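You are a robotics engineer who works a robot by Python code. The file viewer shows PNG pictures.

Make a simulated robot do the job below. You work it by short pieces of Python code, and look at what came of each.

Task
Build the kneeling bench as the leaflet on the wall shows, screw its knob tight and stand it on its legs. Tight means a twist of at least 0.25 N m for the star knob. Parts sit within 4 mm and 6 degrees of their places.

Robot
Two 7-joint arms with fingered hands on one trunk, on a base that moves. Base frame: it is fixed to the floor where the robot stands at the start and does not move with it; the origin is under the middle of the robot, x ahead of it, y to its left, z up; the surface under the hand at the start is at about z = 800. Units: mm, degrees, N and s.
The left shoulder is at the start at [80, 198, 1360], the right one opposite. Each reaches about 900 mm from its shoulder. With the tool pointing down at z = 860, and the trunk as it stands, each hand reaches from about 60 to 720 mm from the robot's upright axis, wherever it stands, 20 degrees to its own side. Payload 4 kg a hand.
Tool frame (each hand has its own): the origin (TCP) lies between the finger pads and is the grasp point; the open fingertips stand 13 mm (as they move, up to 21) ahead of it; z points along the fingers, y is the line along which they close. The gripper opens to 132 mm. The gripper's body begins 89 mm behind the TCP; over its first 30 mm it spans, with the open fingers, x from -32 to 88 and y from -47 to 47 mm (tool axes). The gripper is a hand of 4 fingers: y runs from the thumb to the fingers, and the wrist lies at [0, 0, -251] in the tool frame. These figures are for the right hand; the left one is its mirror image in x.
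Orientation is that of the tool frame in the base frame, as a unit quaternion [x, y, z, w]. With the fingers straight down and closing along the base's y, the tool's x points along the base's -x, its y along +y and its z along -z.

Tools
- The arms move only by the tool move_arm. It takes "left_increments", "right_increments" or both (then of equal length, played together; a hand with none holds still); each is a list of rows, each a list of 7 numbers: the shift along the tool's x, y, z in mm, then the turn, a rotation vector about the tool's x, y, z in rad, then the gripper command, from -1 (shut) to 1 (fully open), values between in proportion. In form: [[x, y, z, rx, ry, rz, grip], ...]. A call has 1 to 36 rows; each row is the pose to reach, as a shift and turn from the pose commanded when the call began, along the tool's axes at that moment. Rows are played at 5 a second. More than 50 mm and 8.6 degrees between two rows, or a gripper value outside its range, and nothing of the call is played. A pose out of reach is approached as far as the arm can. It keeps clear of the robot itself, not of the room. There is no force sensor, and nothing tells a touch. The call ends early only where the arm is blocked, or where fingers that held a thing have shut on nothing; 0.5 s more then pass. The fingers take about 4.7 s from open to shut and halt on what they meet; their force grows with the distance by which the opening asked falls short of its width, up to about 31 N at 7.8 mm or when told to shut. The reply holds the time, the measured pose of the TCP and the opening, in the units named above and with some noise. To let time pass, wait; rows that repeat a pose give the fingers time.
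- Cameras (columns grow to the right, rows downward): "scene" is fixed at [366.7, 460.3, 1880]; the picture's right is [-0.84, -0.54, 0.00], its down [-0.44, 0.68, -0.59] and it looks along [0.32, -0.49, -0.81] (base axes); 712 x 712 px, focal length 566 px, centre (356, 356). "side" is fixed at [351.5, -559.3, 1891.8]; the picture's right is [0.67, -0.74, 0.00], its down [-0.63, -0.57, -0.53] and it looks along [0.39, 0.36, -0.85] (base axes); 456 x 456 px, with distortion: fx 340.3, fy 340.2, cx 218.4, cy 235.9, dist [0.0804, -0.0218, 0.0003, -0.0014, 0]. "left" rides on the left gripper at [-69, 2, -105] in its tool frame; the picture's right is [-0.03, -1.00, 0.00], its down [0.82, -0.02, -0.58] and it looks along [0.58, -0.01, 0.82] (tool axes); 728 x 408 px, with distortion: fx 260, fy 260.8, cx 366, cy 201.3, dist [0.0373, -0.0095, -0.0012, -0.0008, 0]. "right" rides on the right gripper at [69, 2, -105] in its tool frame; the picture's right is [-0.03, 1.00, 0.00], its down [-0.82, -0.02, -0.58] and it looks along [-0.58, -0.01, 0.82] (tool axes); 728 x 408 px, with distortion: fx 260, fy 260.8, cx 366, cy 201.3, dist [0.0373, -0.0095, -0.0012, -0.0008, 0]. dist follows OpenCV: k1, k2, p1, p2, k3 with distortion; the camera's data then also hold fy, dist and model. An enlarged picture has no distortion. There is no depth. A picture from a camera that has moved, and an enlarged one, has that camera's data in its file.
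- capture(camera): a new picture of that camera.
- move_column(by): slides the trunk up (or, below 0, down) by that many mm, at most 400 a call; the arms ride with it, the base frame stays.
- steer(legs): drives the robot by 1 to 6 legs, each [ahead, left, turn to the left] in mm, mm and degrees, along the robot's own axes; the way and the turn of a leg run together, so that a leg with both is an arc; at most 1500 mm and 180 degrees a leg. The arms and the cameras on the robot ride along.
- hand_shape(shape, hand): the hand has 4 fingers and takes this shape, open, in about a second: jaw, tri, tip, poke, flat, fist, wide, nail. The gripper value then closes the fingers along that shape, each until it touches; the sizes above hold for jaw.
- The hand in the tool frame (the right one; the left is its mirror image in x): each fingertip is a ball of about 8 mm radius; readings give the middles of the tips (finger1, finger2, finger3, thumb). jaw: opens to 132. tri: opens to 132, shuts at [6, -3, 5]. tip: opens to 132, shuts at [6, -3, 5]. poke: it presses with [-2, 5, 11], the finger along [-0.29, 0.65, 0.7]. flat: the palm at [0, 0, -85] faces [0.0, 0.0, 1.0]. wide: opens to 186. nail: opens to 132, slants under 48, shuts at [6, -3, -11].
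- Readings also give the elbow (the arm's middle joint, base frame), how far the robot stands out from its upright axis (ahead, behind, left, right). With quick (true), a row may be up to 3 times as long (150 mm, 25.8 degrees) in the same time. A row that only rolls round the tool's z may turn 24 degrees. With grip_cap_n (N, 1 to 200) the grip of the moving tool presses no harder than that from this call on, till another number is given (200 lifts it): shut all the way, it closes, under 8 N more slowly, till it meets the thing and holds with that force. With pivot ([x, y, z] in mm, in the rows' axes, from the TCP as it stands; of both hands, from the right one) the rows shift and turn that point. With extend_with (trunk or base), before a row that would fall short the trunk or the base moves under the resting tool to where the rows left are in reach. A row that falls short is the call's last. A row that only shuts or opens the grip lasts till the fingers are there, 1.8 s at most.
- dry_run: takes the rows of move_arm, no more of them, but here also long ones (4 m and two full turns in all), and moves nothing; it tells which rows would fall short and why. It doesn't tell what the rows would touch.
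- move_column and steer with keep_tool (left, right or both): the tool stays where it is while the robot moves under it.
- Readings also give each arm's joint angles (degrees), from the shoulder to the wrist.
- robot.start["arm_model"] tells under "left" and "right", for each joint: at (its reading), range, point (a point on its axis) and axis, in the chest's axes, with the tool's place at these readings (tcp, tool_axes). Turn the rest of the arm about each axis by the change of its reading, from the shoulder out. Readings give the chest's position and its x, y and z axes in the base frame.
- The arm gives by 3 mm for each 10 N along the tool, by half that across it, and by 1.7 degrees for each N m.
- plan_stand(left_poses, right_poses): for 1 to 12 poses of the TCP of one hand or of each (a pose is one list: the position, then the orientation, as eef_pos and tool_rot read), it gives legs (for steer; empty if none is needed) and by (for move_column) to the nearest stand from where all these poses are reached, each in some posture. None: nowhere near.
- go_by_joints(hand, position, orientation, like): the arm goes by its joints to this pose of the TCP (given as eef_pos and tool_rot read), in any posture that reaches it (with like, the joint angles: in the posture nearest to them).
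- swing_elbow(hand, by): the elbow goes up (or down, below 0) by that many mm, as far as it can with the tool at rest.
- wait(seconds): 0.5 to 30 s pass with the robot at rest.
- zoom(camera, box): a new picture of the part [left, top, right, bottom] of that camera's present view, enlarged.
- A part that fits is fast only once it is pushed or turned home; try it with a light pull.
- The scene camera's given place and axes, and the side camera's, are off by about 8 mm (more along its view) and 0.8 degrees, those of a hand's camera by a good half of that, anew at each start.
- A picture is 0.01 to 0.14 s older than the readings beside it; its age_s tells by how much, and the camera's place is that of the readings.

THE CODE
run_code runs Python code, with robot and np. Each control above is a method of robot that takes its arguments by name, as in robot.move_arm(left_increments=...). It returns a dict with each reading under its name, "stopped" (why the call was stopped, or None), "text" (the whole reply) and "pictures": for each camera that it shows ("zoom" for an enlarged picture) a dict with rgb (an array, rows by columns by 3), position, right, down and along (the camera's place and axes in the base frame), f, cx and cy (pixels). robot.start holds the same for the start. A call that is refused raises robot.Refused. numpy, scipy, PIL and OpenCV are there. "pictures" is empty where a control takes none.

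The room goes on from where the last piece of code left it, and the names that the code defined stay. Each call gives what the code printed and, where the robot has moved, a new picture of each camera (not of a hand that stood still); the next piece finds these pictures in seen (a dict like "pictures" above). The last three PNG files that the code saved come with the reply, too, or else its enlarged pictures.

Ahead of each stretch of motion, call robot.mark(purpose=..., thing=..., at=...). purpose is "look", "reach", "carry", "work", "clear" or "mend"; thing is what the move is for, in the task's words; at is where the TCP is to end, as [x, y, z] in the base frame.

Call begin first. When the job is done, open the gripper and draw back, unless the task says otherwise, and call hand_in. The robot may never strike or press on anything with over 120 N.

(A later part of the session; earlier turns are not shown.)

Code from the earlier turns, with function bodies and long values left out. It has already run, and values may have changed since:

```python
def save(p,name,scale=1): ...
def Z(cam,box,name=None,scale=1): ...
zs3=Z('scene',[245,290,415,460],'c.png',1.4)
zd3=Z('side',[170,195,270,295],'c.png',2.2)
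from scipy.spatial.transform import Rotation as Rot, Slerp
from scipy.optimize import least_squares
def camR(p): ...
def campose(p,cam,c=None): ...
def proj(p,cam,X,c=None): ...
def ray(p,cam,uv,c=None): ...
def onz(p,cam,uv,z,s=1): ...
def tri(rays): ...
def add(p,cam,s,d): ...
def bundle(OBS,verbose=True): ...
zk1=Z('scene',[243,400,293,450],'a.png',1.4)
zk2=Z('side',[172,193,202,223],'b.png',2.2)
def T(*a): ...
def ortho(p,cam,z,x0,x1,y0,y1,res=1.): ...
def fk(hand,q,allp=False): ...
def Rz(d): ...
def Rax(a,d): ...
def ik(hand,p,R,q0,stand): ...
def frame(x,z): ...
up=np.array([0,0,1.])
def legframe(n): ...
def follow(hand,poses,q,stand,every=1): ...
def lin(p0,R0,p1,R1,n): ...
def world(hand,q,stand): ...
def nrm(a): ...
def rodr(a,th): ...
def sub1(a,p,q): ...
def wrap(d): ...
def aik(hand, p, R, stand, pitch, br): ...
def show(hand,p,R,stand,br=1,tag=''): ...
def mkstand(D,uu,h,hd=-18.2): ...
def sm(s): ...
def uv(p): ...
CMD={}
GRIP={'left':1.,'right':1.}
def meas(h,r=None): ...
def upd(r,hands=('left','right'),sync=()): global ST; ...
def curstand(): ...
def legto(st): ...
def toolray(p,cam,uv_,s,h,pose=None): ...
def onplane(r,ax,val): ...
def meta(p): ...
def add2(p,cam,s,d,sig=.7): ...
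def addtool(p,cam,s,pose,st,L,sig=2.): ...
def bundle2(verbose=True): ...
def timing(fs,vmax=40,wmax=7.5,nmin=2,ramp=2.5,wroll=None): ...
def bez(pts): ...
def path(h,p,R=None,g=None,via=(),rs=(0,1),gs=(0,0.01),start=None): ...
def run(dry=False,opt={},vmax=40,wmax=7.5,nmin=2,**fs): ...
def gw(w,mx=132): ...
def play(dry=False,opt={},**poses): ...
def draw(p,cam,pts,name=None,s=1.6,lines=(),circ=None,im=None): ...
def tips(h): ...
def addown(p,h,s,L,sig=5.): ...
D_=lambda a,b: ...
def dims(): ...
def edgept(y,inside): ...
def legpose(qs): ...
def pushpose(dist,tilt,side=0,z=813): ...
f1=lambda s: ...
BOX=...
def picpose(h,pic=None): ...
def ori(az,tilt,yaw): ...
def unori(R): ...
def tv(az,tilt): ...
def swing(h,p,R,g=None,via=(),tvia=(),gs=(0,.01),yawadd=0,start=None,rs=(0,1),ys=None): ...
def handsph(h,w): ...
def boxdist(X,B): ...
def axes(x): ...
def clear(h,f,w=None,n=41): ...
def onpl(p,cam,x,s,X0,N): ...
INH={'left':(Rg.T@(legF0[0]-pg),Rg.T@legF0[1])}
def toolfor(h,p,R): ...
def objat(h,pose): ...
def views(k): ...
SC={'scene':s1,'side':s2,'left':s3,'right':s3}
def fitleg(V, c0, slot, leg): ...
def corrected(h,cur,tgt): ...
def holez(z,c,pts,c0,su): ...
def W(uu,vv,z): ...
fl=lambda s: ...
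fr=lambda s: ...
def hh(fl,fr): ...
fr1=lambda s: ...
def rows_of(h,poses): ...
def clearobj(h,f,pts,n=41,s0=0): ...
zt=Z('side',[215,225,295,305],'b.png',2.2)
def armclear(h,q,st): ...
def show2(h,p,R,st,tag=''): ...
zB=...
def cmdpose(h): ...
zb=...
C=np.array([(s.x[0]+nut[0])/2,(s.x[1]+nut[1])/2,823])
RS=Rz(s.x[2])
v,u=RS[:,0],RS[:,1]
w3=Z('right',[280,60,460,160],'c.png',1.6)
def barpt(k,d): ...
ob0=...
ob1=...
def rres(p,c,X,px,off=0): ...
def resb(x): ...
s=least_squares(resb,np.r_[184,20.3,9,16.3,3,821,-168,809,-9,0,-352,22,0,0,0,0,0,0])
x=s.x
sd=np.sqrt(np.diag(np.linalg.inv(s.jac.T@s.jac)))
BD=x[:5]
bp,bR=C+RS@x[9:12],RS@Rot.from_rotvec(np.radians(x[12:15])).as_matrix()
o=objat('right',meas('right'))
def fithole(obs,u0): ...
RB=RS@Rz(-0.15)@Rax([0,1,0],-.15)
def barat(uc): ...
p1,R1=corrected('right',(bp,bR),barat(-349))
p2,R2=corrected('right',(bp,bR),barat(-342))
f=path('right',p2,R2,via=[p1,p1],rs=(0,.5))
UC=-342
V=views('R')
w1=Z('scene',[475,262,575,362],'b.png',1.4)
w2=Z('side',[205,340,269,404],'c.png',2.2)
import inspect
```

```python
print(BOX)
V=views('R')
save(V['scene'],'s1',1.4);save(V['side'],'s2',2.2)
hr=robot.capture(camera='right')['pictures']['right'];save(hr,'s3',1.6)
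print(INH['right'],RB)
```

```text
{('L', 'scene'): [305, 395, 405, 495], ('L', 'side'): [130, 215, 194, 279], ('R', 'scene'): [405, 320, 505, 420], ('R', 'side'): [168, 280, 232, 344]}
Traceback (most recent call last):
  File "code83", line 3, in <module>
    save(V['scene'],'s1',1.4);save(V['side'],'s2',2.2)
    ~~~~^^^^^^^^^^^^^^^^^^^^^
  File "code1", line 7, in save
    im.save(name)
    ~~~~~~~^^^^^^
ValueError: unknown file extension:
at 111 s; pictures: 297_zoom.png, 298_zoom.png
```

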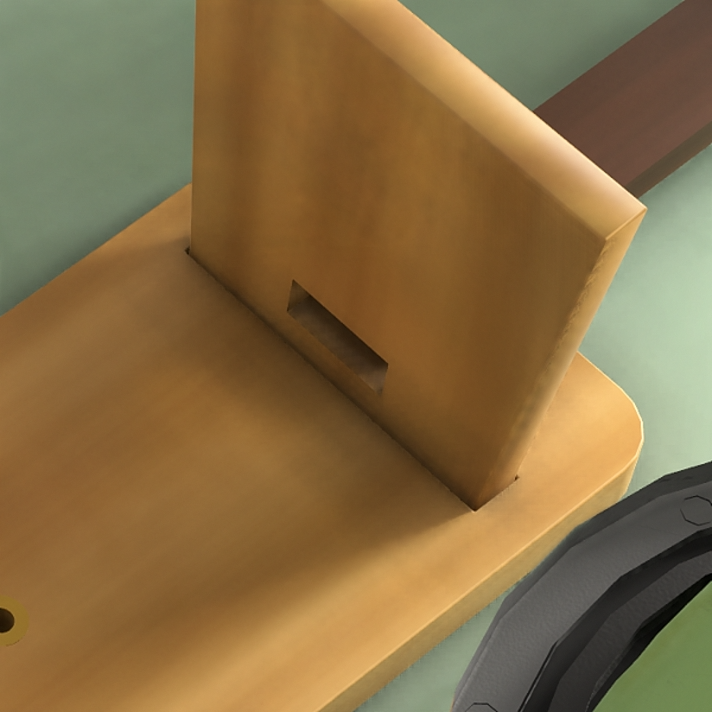

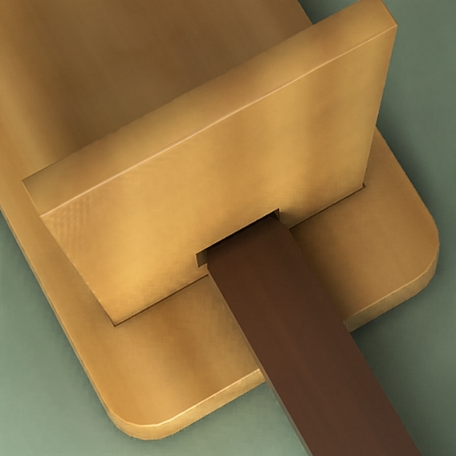

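```python
obs=[(V['side'],'side',('e',1,-1),(456,549)),(V['side'],'side',('e',1,1),(598,473)),(V['side'],'side',('c',1,1),(627,492)),
(w1,'scene','h',(386,582)),(w1,'scene',('c',-1,1),(802,182)),(w1,'scene',('e',-1,1),(833,184)),(w2,'side','h',(420.5,411))]
def fitbar(obs,x0,pri=1e-3):
    def pose(x): return C+RS@x[:3],RS@Rot.from_rotvec(np.radians(x[3:])).as_matrix()
    def res(x):
        p,R=pose(x);return np.concatenate([rres(z,c,p+R@barpt(k,BD),px) for z,c,k,px in obs]+[x[3:]*[pri,0.3,pri]])
    s=least_squares(res,list(x0)+[0,0,0]);p,R=pose(s.x)
    print('bar',s.x,'res',np.abs(s.fun).max(),'tip',RS.T@(p+R@[0,184.5,0]-C),'rear',RS.T@(p+R@[0,-184.5,0]-C));return p,R
b=fitbar(obs,[0,-342,22])
print(RS.T@(barat(UC)[0]-C), np.degrees(Rot.from_matrix(RS.T@RB).as_rotvec()))
hr=robot.capture(camera='right')['pictures']['right'];save(hr,'s3.png',1.6)
```

```text
bar [  -0.41 -342.97   21.05    0.2    -0.27   -0.11] res 0.5600626714110035 tip [  -0.05 -158.48   21.68] rear [  -0.78 -527.47   20.42]
[  -1.1  -342.     21.75] [-0.   -0.15 -0.15]
at 111 s; pictures: s3.png
```

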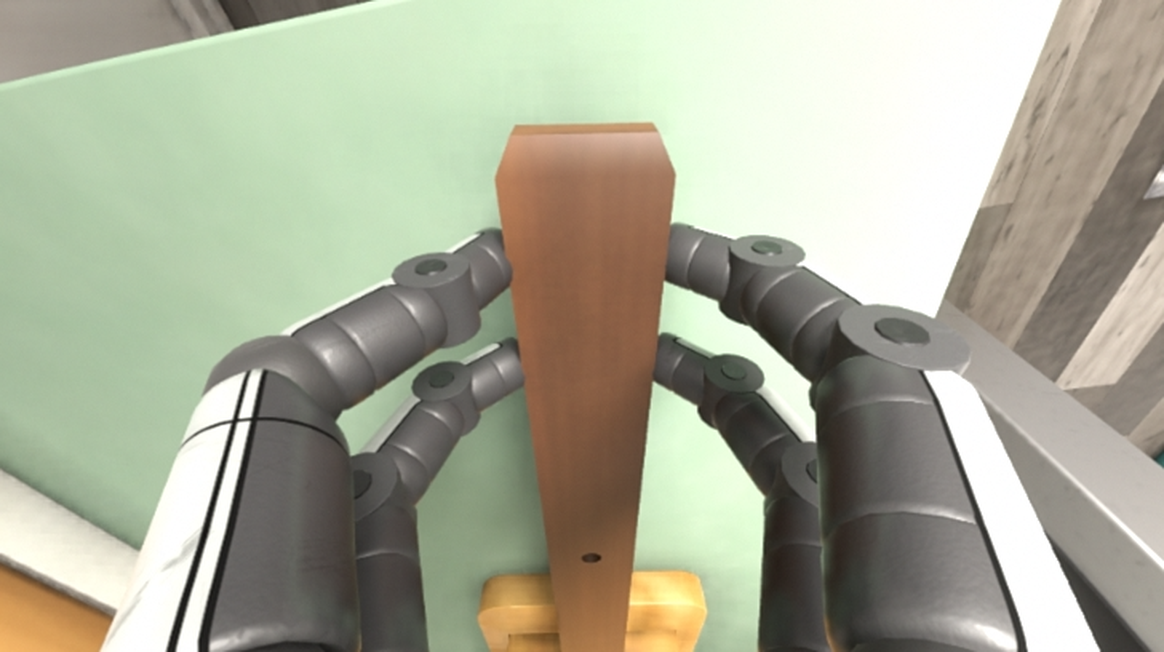

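```python
nu=-300
tp=corrected('right',barat(UC),barat(nu))
tpf=corrected('right',barat(UC),barat(-84))
robot.mark(purpose='work',thing='bar',at=[float(x) for x in tpf[0]])
r=run(vmax=6,right=path('right',*tp));UC=nu
V=views('R')
save(V['scene'],'s1.png',1.4);save(V['side'],'s2.png',2.2)
```

```text
t 113.3 stopped None base [222.0, -1.8, -18.2] chest [224.5, -2.9, 1311.4]
right [ 506.6 -535.1  848.4] err [2.14 0.11 1.18] [ 0.05 -0.03 -0.15] w 35.2 q [32.6, 1.4, 31.2, 79.2, 61.1, -147.8, -153.1] 
  tips [[18.2, 24.0, 5.8], [-17.9, 24.6, 4.2], [-17.6, -23.7, 3.8], [19.0, -24.4, 4.2]]
>> right joints allow a turn about the tool's z of: [350.0, -20.0]
at 113 s; pictures: scene, right, side, s1.png, s2.png
```

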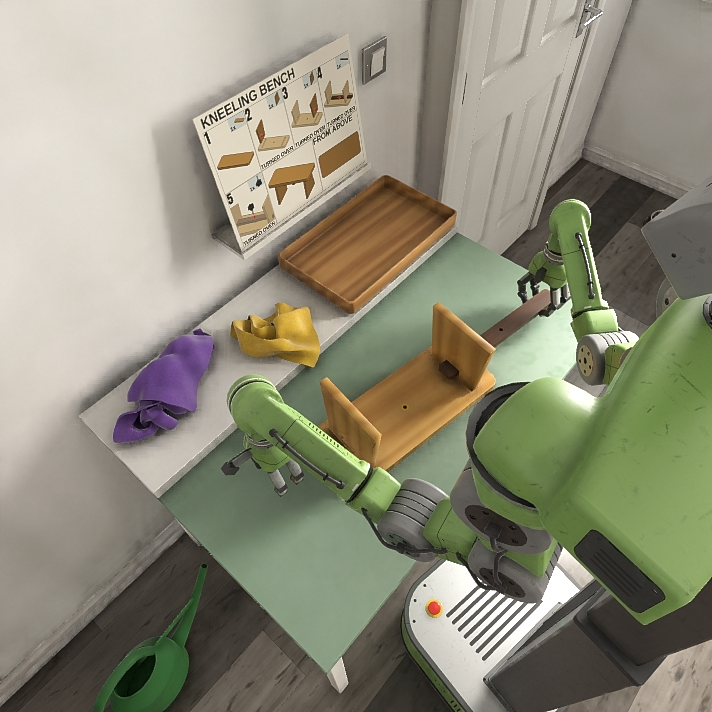

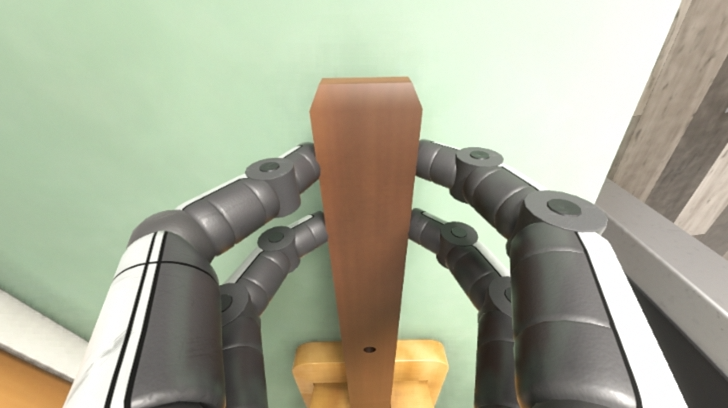

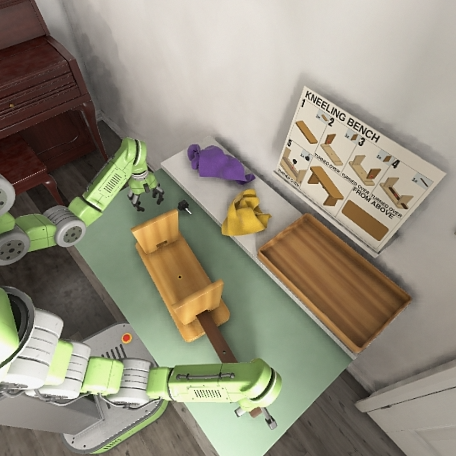

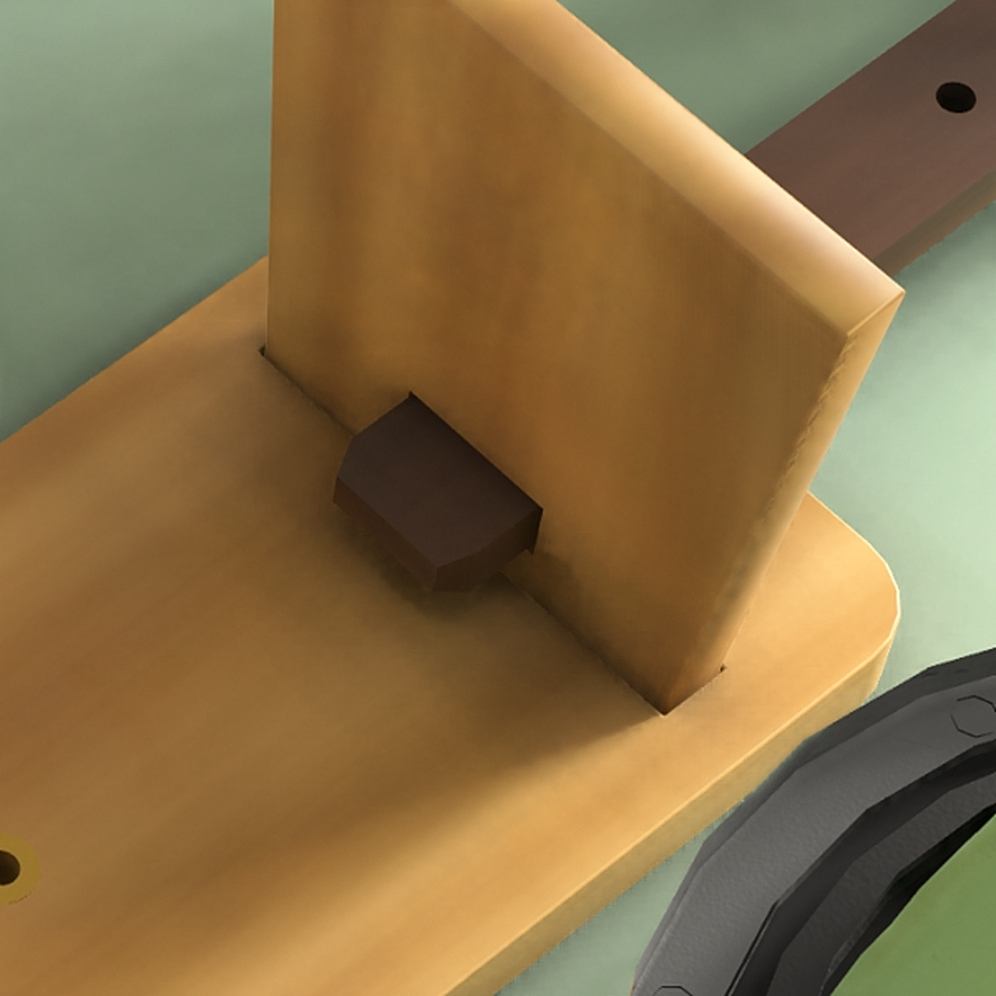

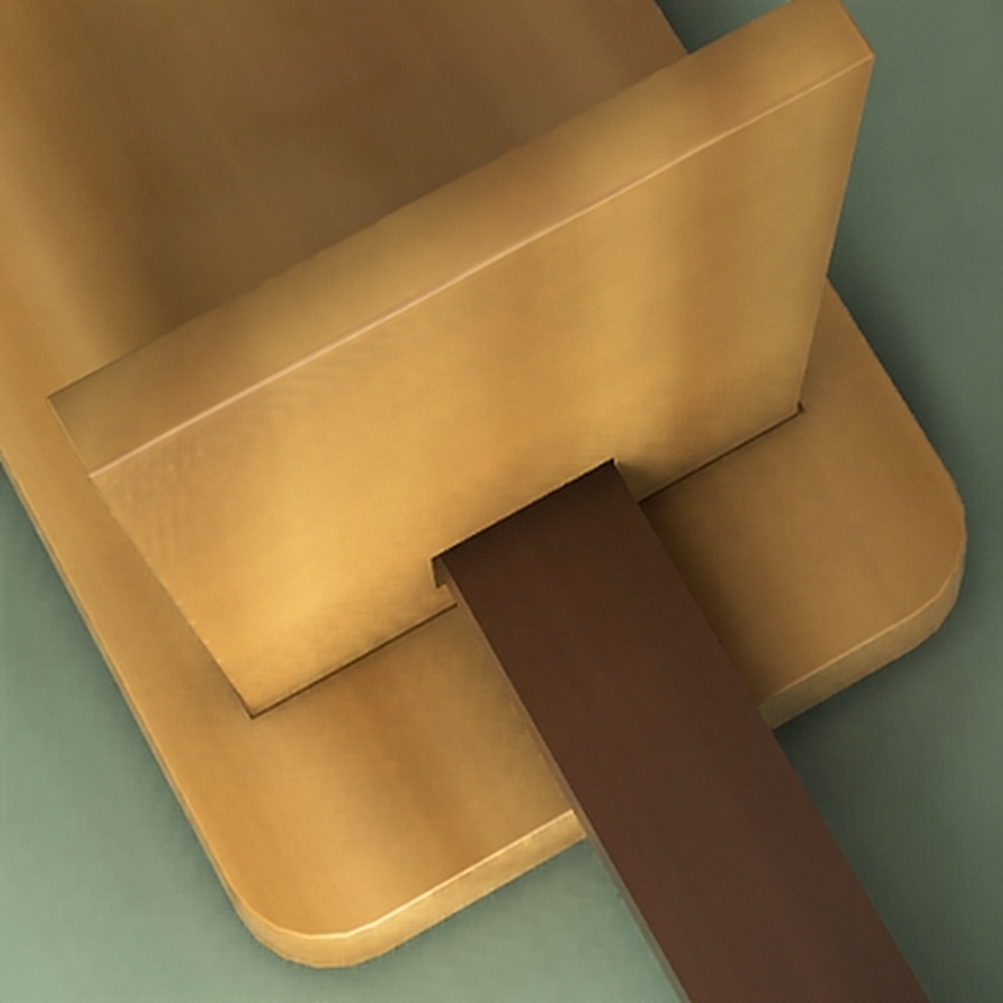

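```python
pp=picpose('right');print(RS.T@(pp[0]-CMD['right'][0]),np.degrees(Rot.from_matrix(pp[1]@CMD['right'][1].T).as_rotvec()))
print(uv(CMD['right'][0]), uv(tpf[0]))
f=path('right',*tpf);run(dry=True,vmax=12,right=f);clear('right',f,w=40)
for k in (0,.33,.66,1): show('right',f(k)[0],f(k)[1],curstand(),br=-1)
```

```text
[0.35 0.27 1.19] [ 0.18 -0.01 -0.23]
[-435.   -1.] [-219.   -0.]
rows [21] ['every row is in reach']
{'table': (33.2, 0.0, [18.0, -28.0, 5.0]), 'seat': (11.5, 1.0, [-18.0, -28.0, 5.0]), 'legR': (7.4, 1.0, [-40.0, 0.0, -120.0])}
 [ 504. -535.  847.] pitch (-24, -9) best -21 [  33.    0.   33.   78.   60. -146. -155.] 17
 [ 526. -467.  847.] pitch (-27, -3) best -18 [  24.  -16.   53.   71.   55. -140. -151.] 21
 [ 548. -399.  847.] pitch (-27, -6) best -15 [  13.  -27.   66.   66.   51. -134. -145.] 27
 [ 570. -329.  847.] pitch (-27, -6) best -15 [   2.  -29.   67.   67.   50. -133. -133.] 28
at 113 s; pictures: scene, side
```

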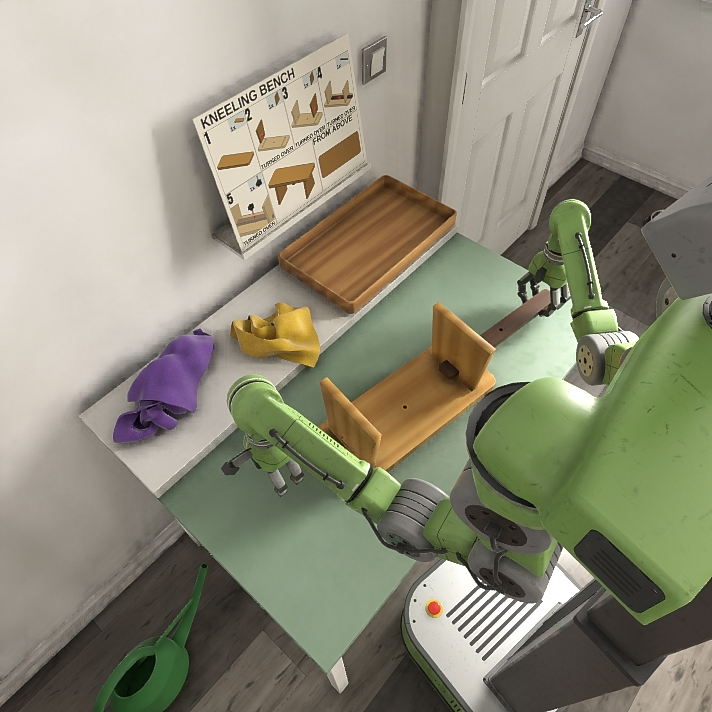

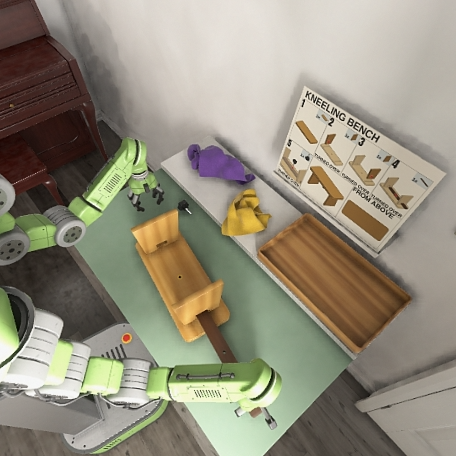

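```python
nu=-190
tp=corrected('right',barat(UC),barat(nu));tp=(tp[0]-0.6*v+0.5*up,tp[1])
r=run(vmax=9,right=path('right',*tp));UC=nu
V=views('R')
save(V['scene'],'s1.png',1.4);save(V['side'],'s2.png',2.2)
pp=picpose('right');print(RS.T@(pp[0]-CMD['right'][0]),np.degrees(Rot.from_matrix(pp[1]@CMD['right'][1].T).as_rotvec()))
```

```text
t 116.7 stopped None base [222.0, -1.8, -18.2] chest [224.2, -1.7, 1311.2]
right [ 538.6 -430.9  847.7] err [ 1.21 -0.65 -0.02] [ 0.12 -0.13 -0.15] w 35.5 q [18.5, -11.3, 39.7, 84.3, 62.7, -149.4, -137.6] 
  tips [[18.2, 24.0, 5.8], [-17.8, 23.8, 4.7], [-17.6, -23.7, 3.8], [19.0, -24.4, 4.2]]
>> right joints allow a turn about the tool's z of: [330.0, -40.0]
[ 2.6  -1.7   0.21] [ 0.17 -0.09 -0.17]
at 117 s; pictures: scene, right, side, s1.png, s2.png
```

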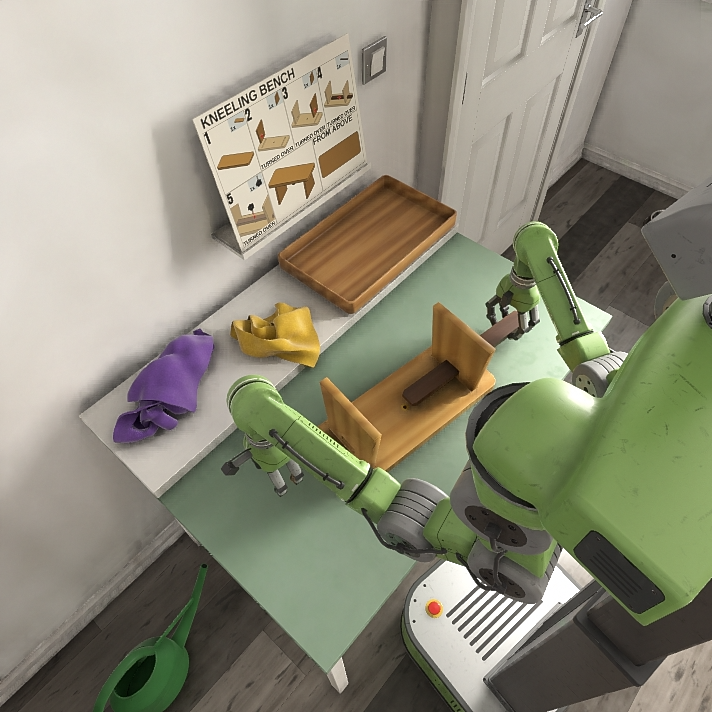

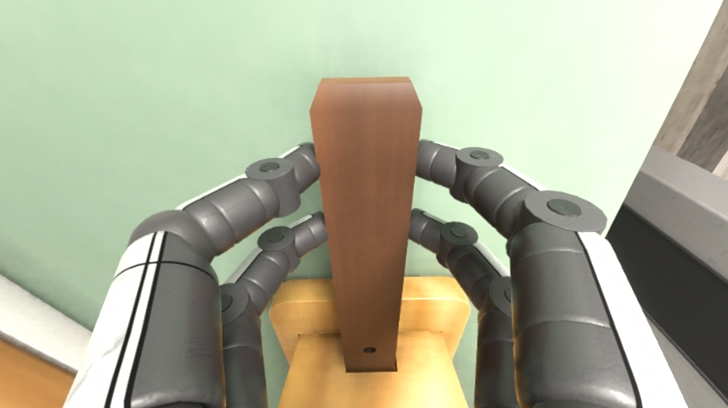

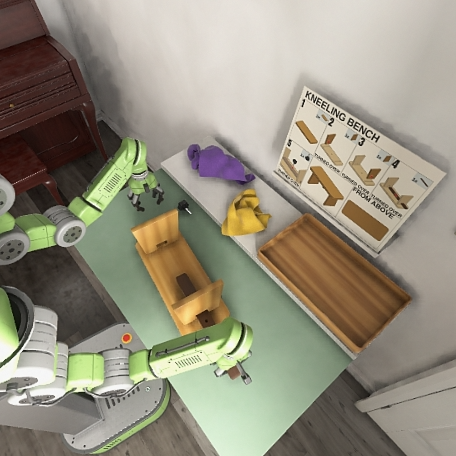

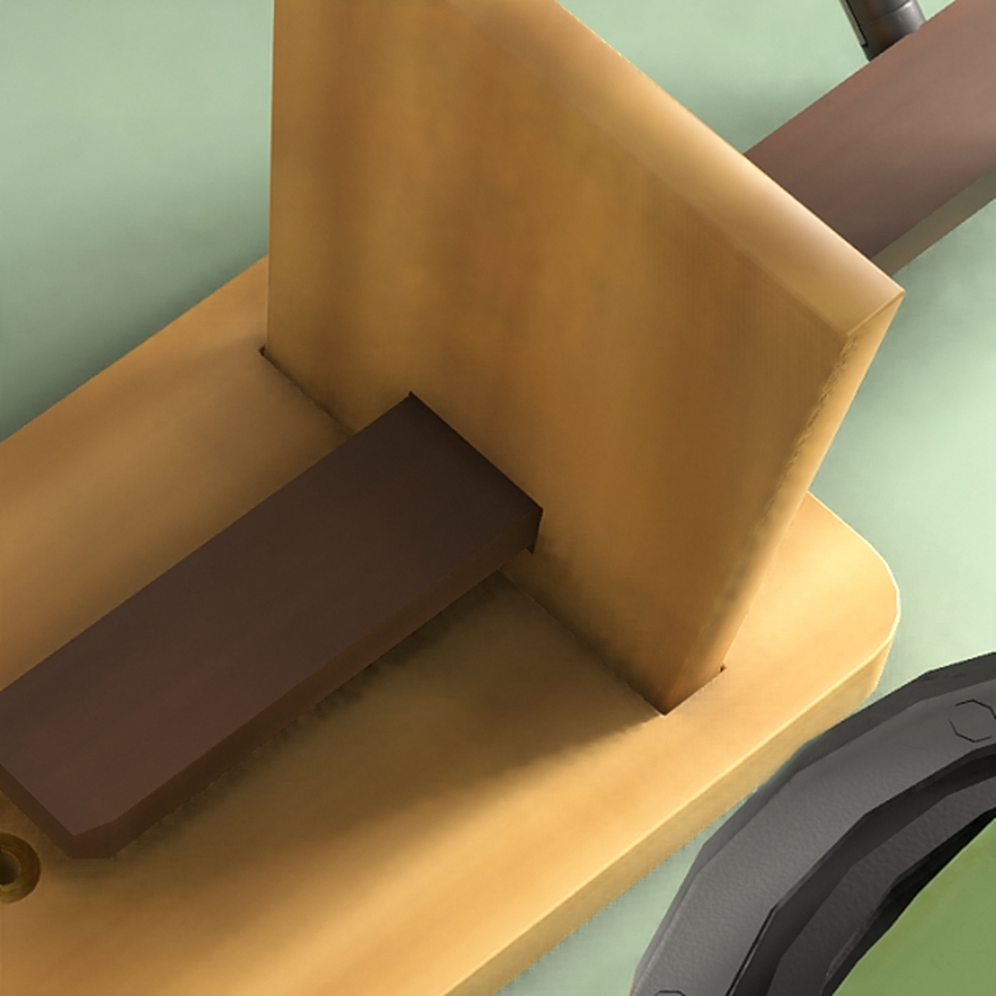

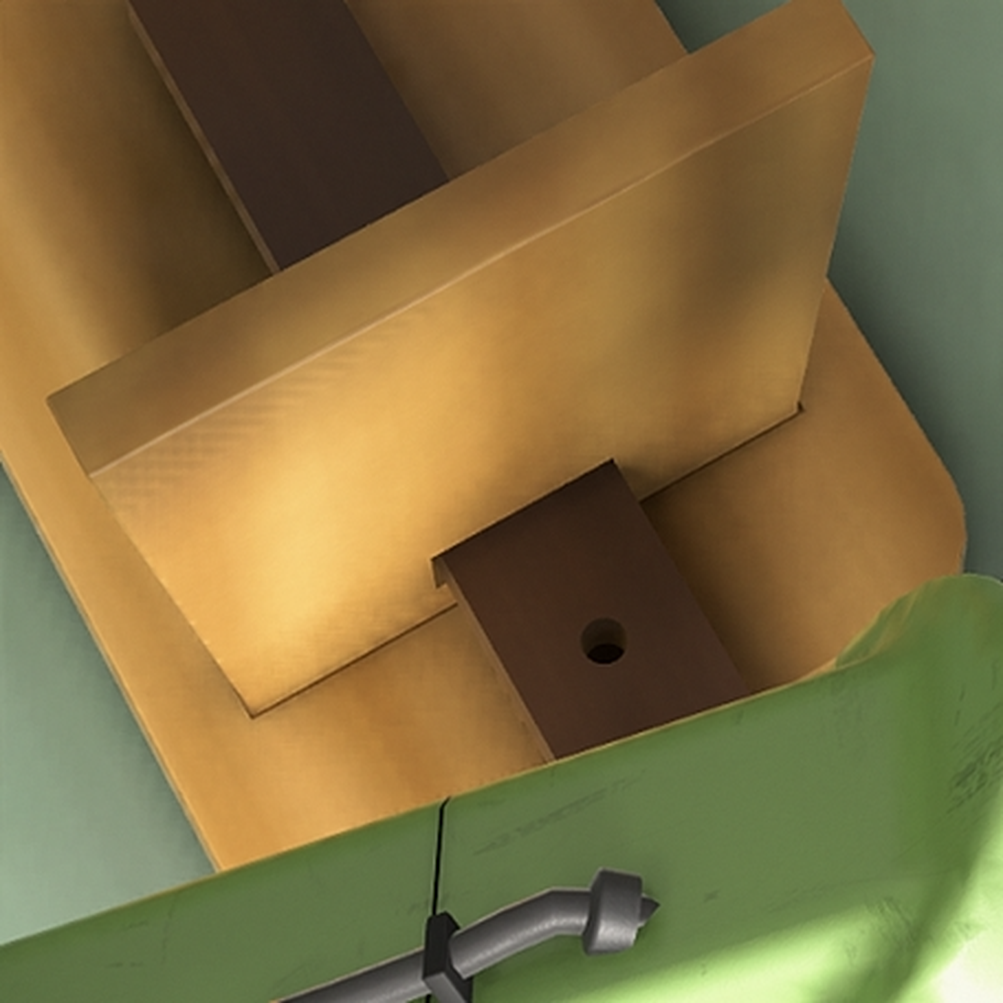

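```python
nu=-86
tp=corrected('right',barat(UC),barat(nu));tp=(tp[0]-0.5*v+0.3*up,tp[1])
fr=path('right',*tp)
RL=frame(-u,-up)
fl=path('left',W(-62,0,905),RL,gw(70,186),via=[W(314,30,1080),W(150,15,1075),W(-62,0,1110)],gs=(0.1,0.8))
clear('left',fl);clear('right',fr,w=40);hh(fl,fr)
for k in (0,.2,.4,.6,.8,1): show('left',fl(k)[0],fl(k)[1],curstand(),br=1,tag=str(uv(fl(k)[0])))
for uu in (-62,22): show('left',W(uu,0,850),RL,curstand(),br=1)
run(dry=True,vmax=24,left=fl,right=fr)
```

```text
{'legR': (41.0, 1.0, [40.0, 0.0, -120.0])}
{'table': (33.7, 0.0, [18.0, -28.0, 5.0]), 'seat': (12.3, 1.0, [-18.0, -28.0, 5.0]), 'legR': (9.4, 1.0, [-40.0, 0.0, -120.0])}
hands 54.3
[314.  31.] [761. 170. 882.] pitch (-27, -9) best -18 [ 20. -19.  69.  58. 128. 137. -71.] 26
[279.  27.] [747. 137. 998.] pitch None best -27 [ 15. -26.  98.  45. 111. 159. -83.] -3
[190.  20.] [ 713.   55. 1053.] pitch None best -30 [  1. -31. 114.  37.  96. 174. -85.] -19
[79. 11.] [ 670.  -49. 1061.] pitch None best -30 [-16. -28. 115.  33.  95. 175. -68.] -20
[-19.   3.] [ 634. -140. 1020.] pitch None best -27 [-30. -19. 101.  35. 110. 160. -40.] -6
[-62.   0.] [ 618. -179.  905.] pitch (-27, -9) best -18 [-35. -13.  74.  48. 127. 138. -17.] 21
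 [ 618. -179.  850.] pitch (-24, 0) best -15 [-35.  -9.  55.  58. 131. 133. -13.] 31
 [643. -99. 850.] pitch (-27, -3) best -15 [-24. -21.  64.  62. 131. 133. -24.] 31
rows [27, 27] ['left hand would fall short: row 7, 8, 9, 10, 11, 12, 13, 14, 15, 16, 17, 18, 19, 20, 21 (row 7: joint 3, 6 at its end (1 is at the shoulder); short by 11.0 mm and 0.0 degrees; another posture of the arm reaches the last pose; with extend_with the robot looks for a place from which the rows are in reach)']
at 117 s; pictures: scene, side
```

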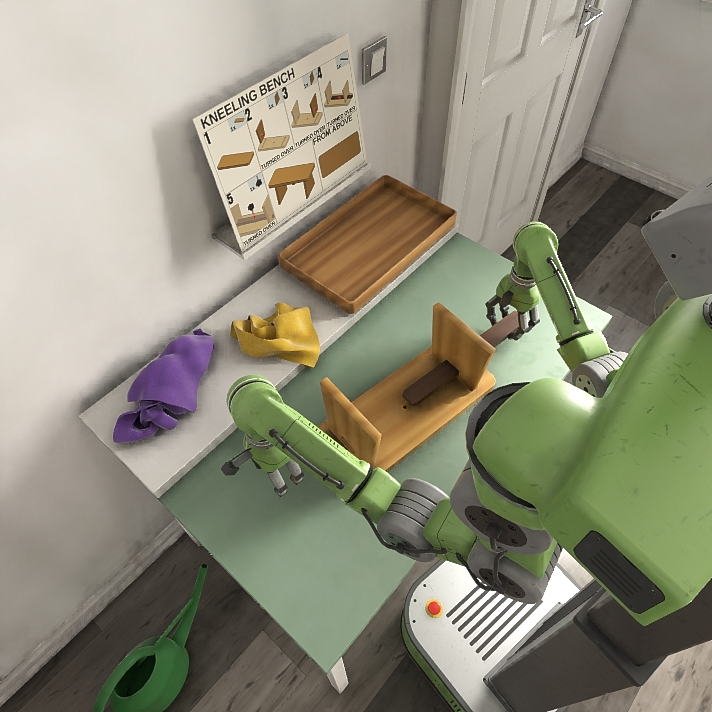

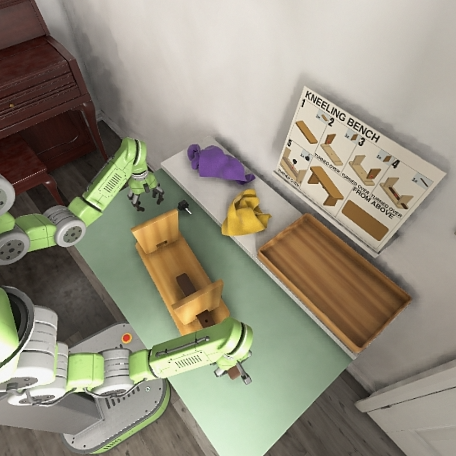

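```python
def lean(f,axis,deg,knots=(0,.3,.65,1),vals=(0,1,1,0)):
    def g(s):
        p,R,gg=f(s);return p,Rax(axis,deg*np.interp(s,knots,vals))@R,gg
    return g
print(Rax(u,-30)@(-up)@v)
fl0=path('left',W(-62,0,900),RL,gw(70,186),via=[W(314,30,1040),W(150,25,1050),W(-62,10,1060)],gs=(0.1,0.8))
fl=lean(fl0,u,-25)
clear('left',fl);hh(fl,fr)
for k in (0,.1,.2,.4,.6,.8,.9,1): show('left',fl(k)[0],fl(k)[1],curstand(),br=1,tag=str(uv(fl(k)[0])))
run(dry=True,vmax=24,left=fl,right=fr)
```

```text
0.5000000000000001
{'legL': (13.9, 0.43, [18.0, 37.0, 5.0]), 'legR': (37.5, 1.0, [40.0, 0.0, -120.0])}
hands 52.8
[314.  31.] [761. 170. 882.] pitch (-27, -9) best -18 [ 20. -19.  69.  58. 128. 137. -71.] 26
[305.  30.] [757. 161. 937.] pitch (-36, -21) best -27 [ 20. -28.  76.  68. 130. 140. -72.] 19
[279.  29.] [748. 136. 977.] pitch (-42, -27) best -36 [ 18. -32.  73.  85. 130. 141. -70.] 22
[190.  25.] [ 717.   53. 1022.] pitch (-51, -36) best -45 [  2. -37.  72. 100. 125. 142. -56.] 22
[79. 17.] [ 677.  -51. 1028.] pitch (-51, -36) best -45 [-22. -35.  74.  96. 113. 145. -41.] 19
[-19.   9.] [ 639. -141.  992.] pitch (-39, -30) best -36 [-34. -23.  76.  73. 109. 151. -32.] 13
[-50.   4.] [ 625. -170.  954.] pitch (-33, -21) best -27 [-36. -19.  78.  58. 118. 144. -23.] 17
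[-62.   0.] [ 618. -179.  900.] pitch (-27, -9) best -18 [-35. -13.  71.  49. 127. 138. -17.] 24
rows [25, 25] ['every row is in reach']
at 117 s; pictures: scene, side
```

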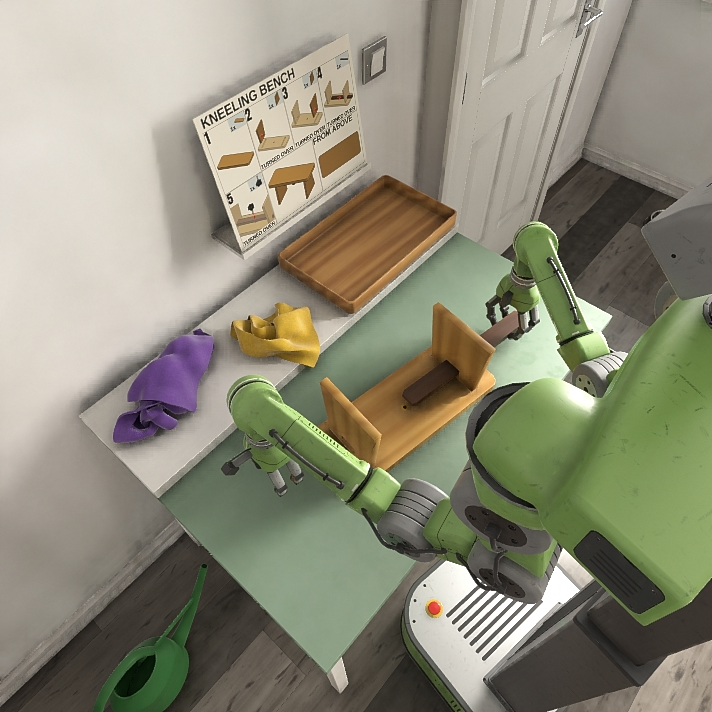

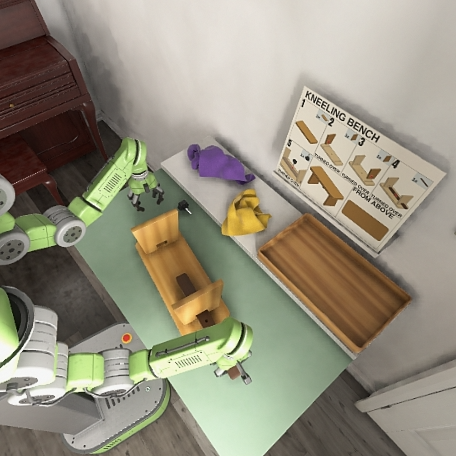

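```python
fl0=path('left',W(-62,0,895),RL,gw(66,186),via=[W(314,30,1055),W(150,30,1070),W(-62,15,1065)],gs=(0.3,0.9))
fl=lean(fl0,u,-30,knots=(0,.3,.68,1))
clear('left',fl)
if run(dry=True,vmax=24,left=fl,right=fr):
    robot.mark(purpose='work',thing='bar',at=[float(x) for x in tp[0]])
    r=run(vmax=24,left=fl,right=fr);UC=nu
    Z('scene',[320,300,520,500],'s1.png',1.4);Z('side',[120,210,250,340],'s2.png',2.2)
    hl=robot.capture(camera='left')['pictures']['left'];save(hl,'s3.png',1.6)
    for h in('left','right'):
        pp=picpose(h);print(RS.T@(pp[0]-CMD[h][0]),np.degrees(Rot.from_matrix(pp[1]@CMD[h][1].T).as_rotvec()))
```

```text
{'legL': (25.6, 0.43, [18.0, 34.0, 5.0]), 'legR': (34.1, 1.0, [40.0, 0.0, -120.0])}
rows [26, 26] ['every row is in reach']
t 122.3 stopped None base [222.1, -1.8, -18.2] chest [224.3, -2.0, 1315.1]
left [ 616.2 -181.9  894.4] err [-1.63 -2.48 -0.6 ] [ 0.16 -0.02  0.01] w 64.7 q [-35.1, -3.9, 49.9, 67.9, 117.3, 151.0, -26.9] 
  tips [[-18.3, 40.5, 4.9], [18.1, 40.6, 5.1], [17.8, -40.2, 4.6], [-18.0, -39.9, 5.7]]
right [ 569.3 -332.1  851.5] err [ 0.72 -1.06  3.48] [ 0.12 -0.13 -0.15] w 35.5 q [2.4, -15.7, 40.5, 88.3, 62.7, -149.4, -121.4] 
  tips [[18.2, 24.0, 5.8], [-17.8, 23.8, 4.7], [-18.3, -25.0, 3.6], [19.0, -24.4, 4.2]]
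>> left joints allow a turn about the tool's z of: [160.0, -210.0]
>> right joints allow a turn about the tool's z of: [310.0, -60.0]
[ 1.43 -1.93  1.42] [ 0.21  0.19 -0.  ]
[ 0.84 -2.61  3.8 ] [ 0.17 -0.08 -0.23]
at 122 s; pictures: scene, right, left, side, s1.png, s2.png, s3.png
```

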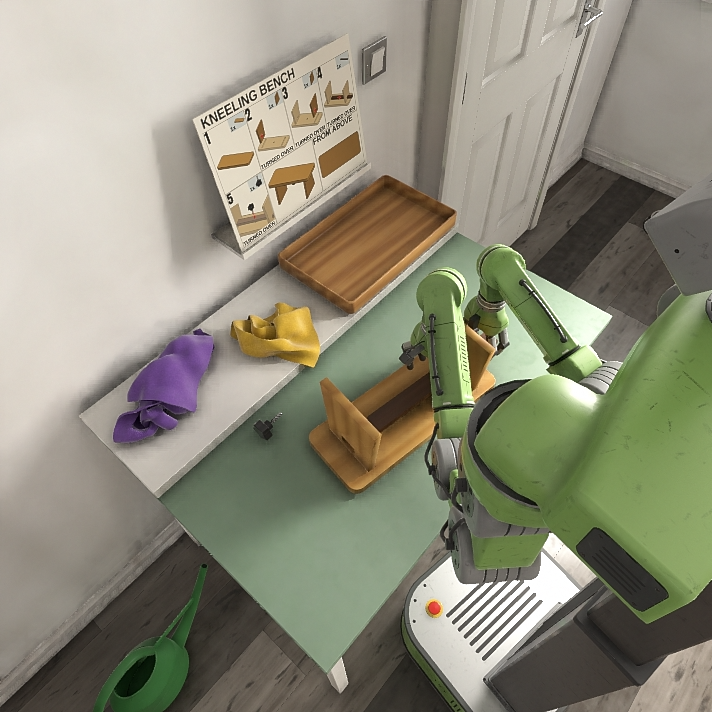

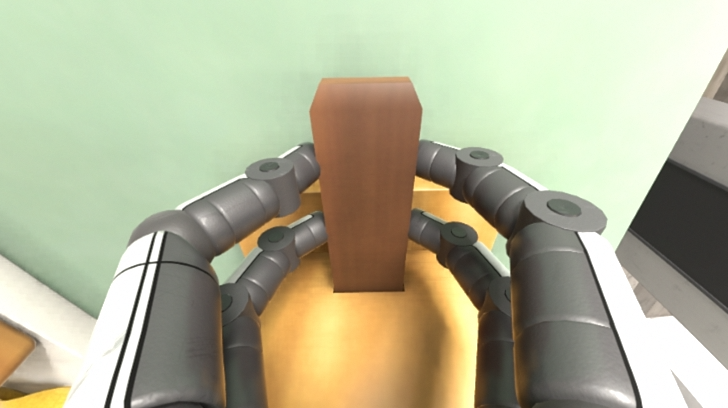

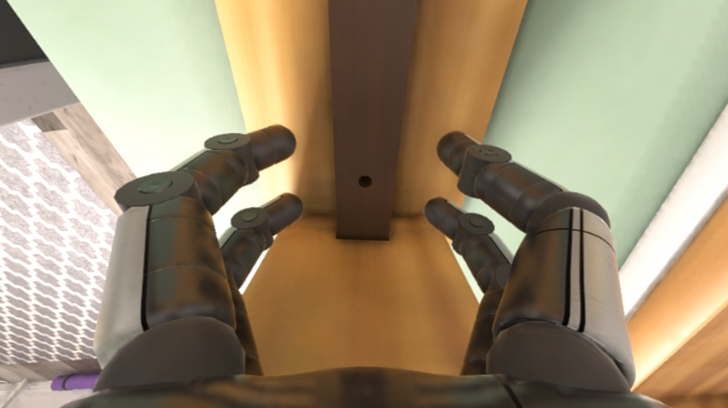

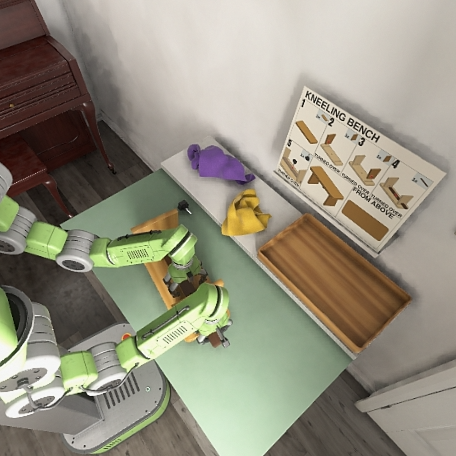

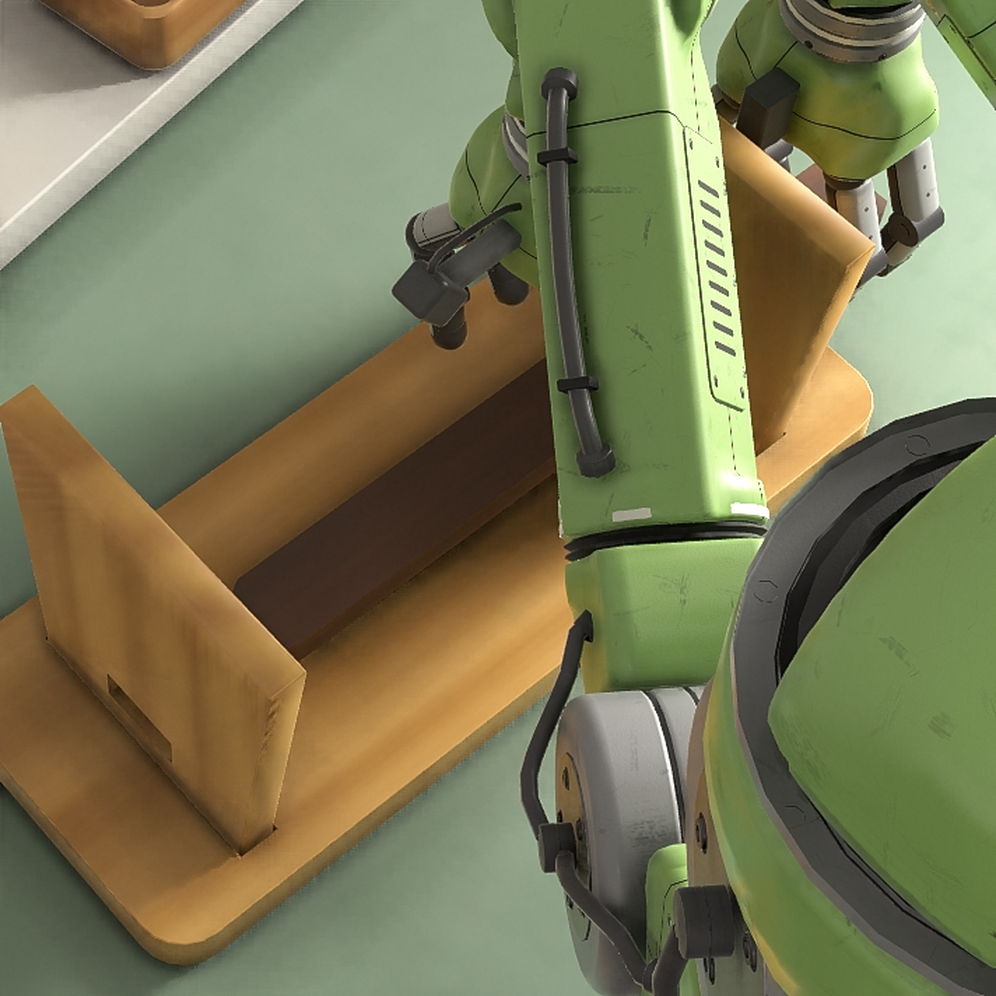

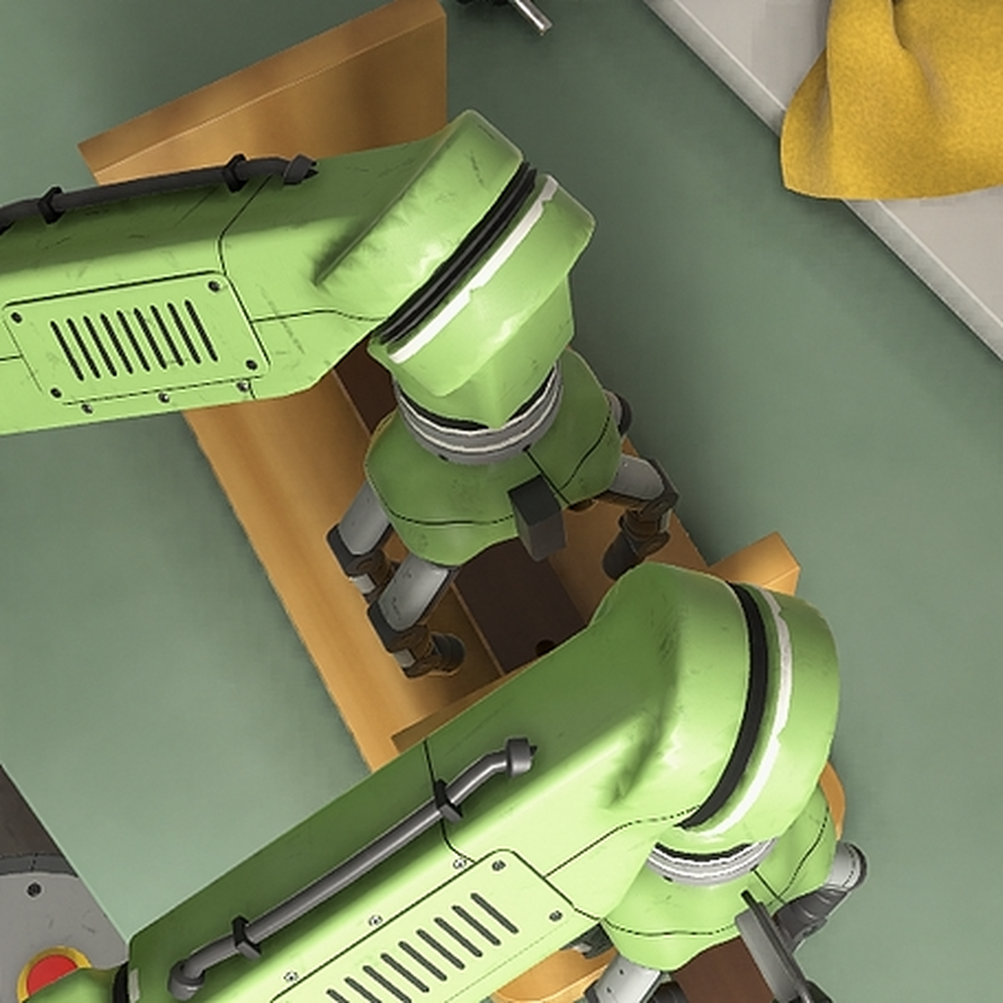

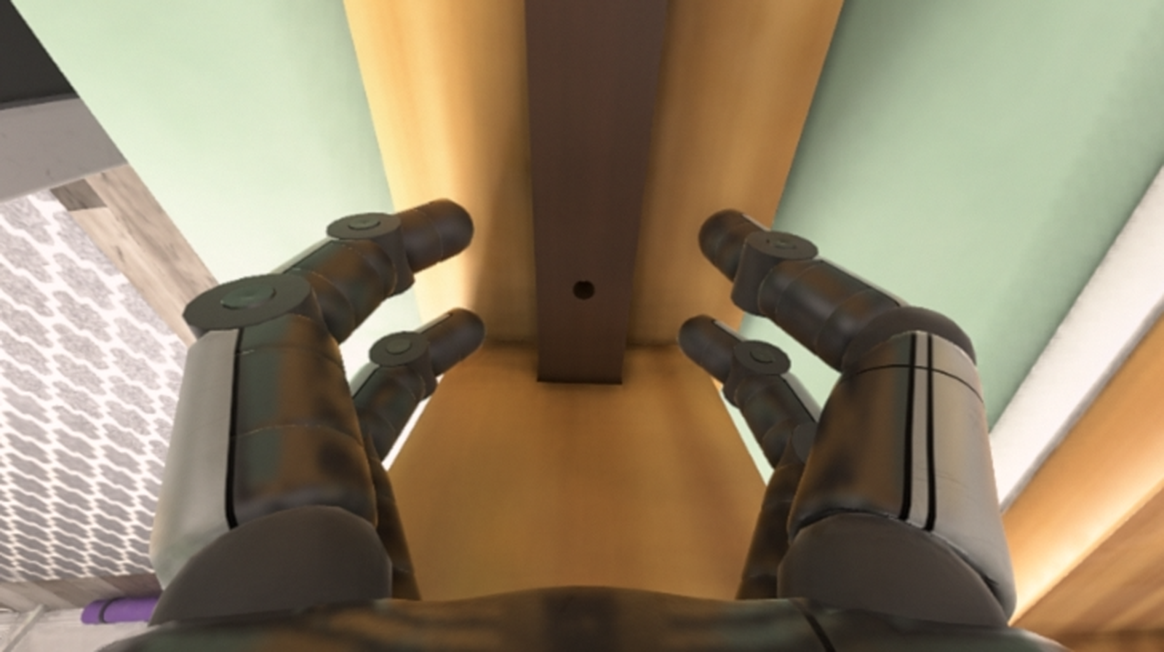

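```python
for px in [(584,290),(526,0),(538,380),(668,0),(621,383)]:
    X=onz(hl,'left',px,853.5,1.6);print(px,RS.T@(X-C))
a=Z('scene',BOX[('R','scene')],'s1.png',1.4)
b=Z('scene',BOX[('L','scene')],'s2.png',1.4)
for h in('left','right'):
    ps=[picpose(h) for i in range(6)];print(h,RS.T@(np.mean([p[0] for p in ps],0)-CMD[h][0]),np.std([p[0] for p in ps],0))
```

```text
(584, 290) [  2.54 -87.13  30.5 ]
(526, 0) [-16.61   6.65  30.5 ]
(538, 380) [ -18.41 -138.83   30.5 ]
(668, 0) [23.45  7.94 30.5 ]
(621, 383) [  22.28 -139.24   30.5 ]
left [ 1.43 -1.93  1.42] [0. 0. 0.]
right [ 0.84 -2.61  3.8 ] [0. 0. 0.]
at 122 s; pictures: s1.png, s2.png
```

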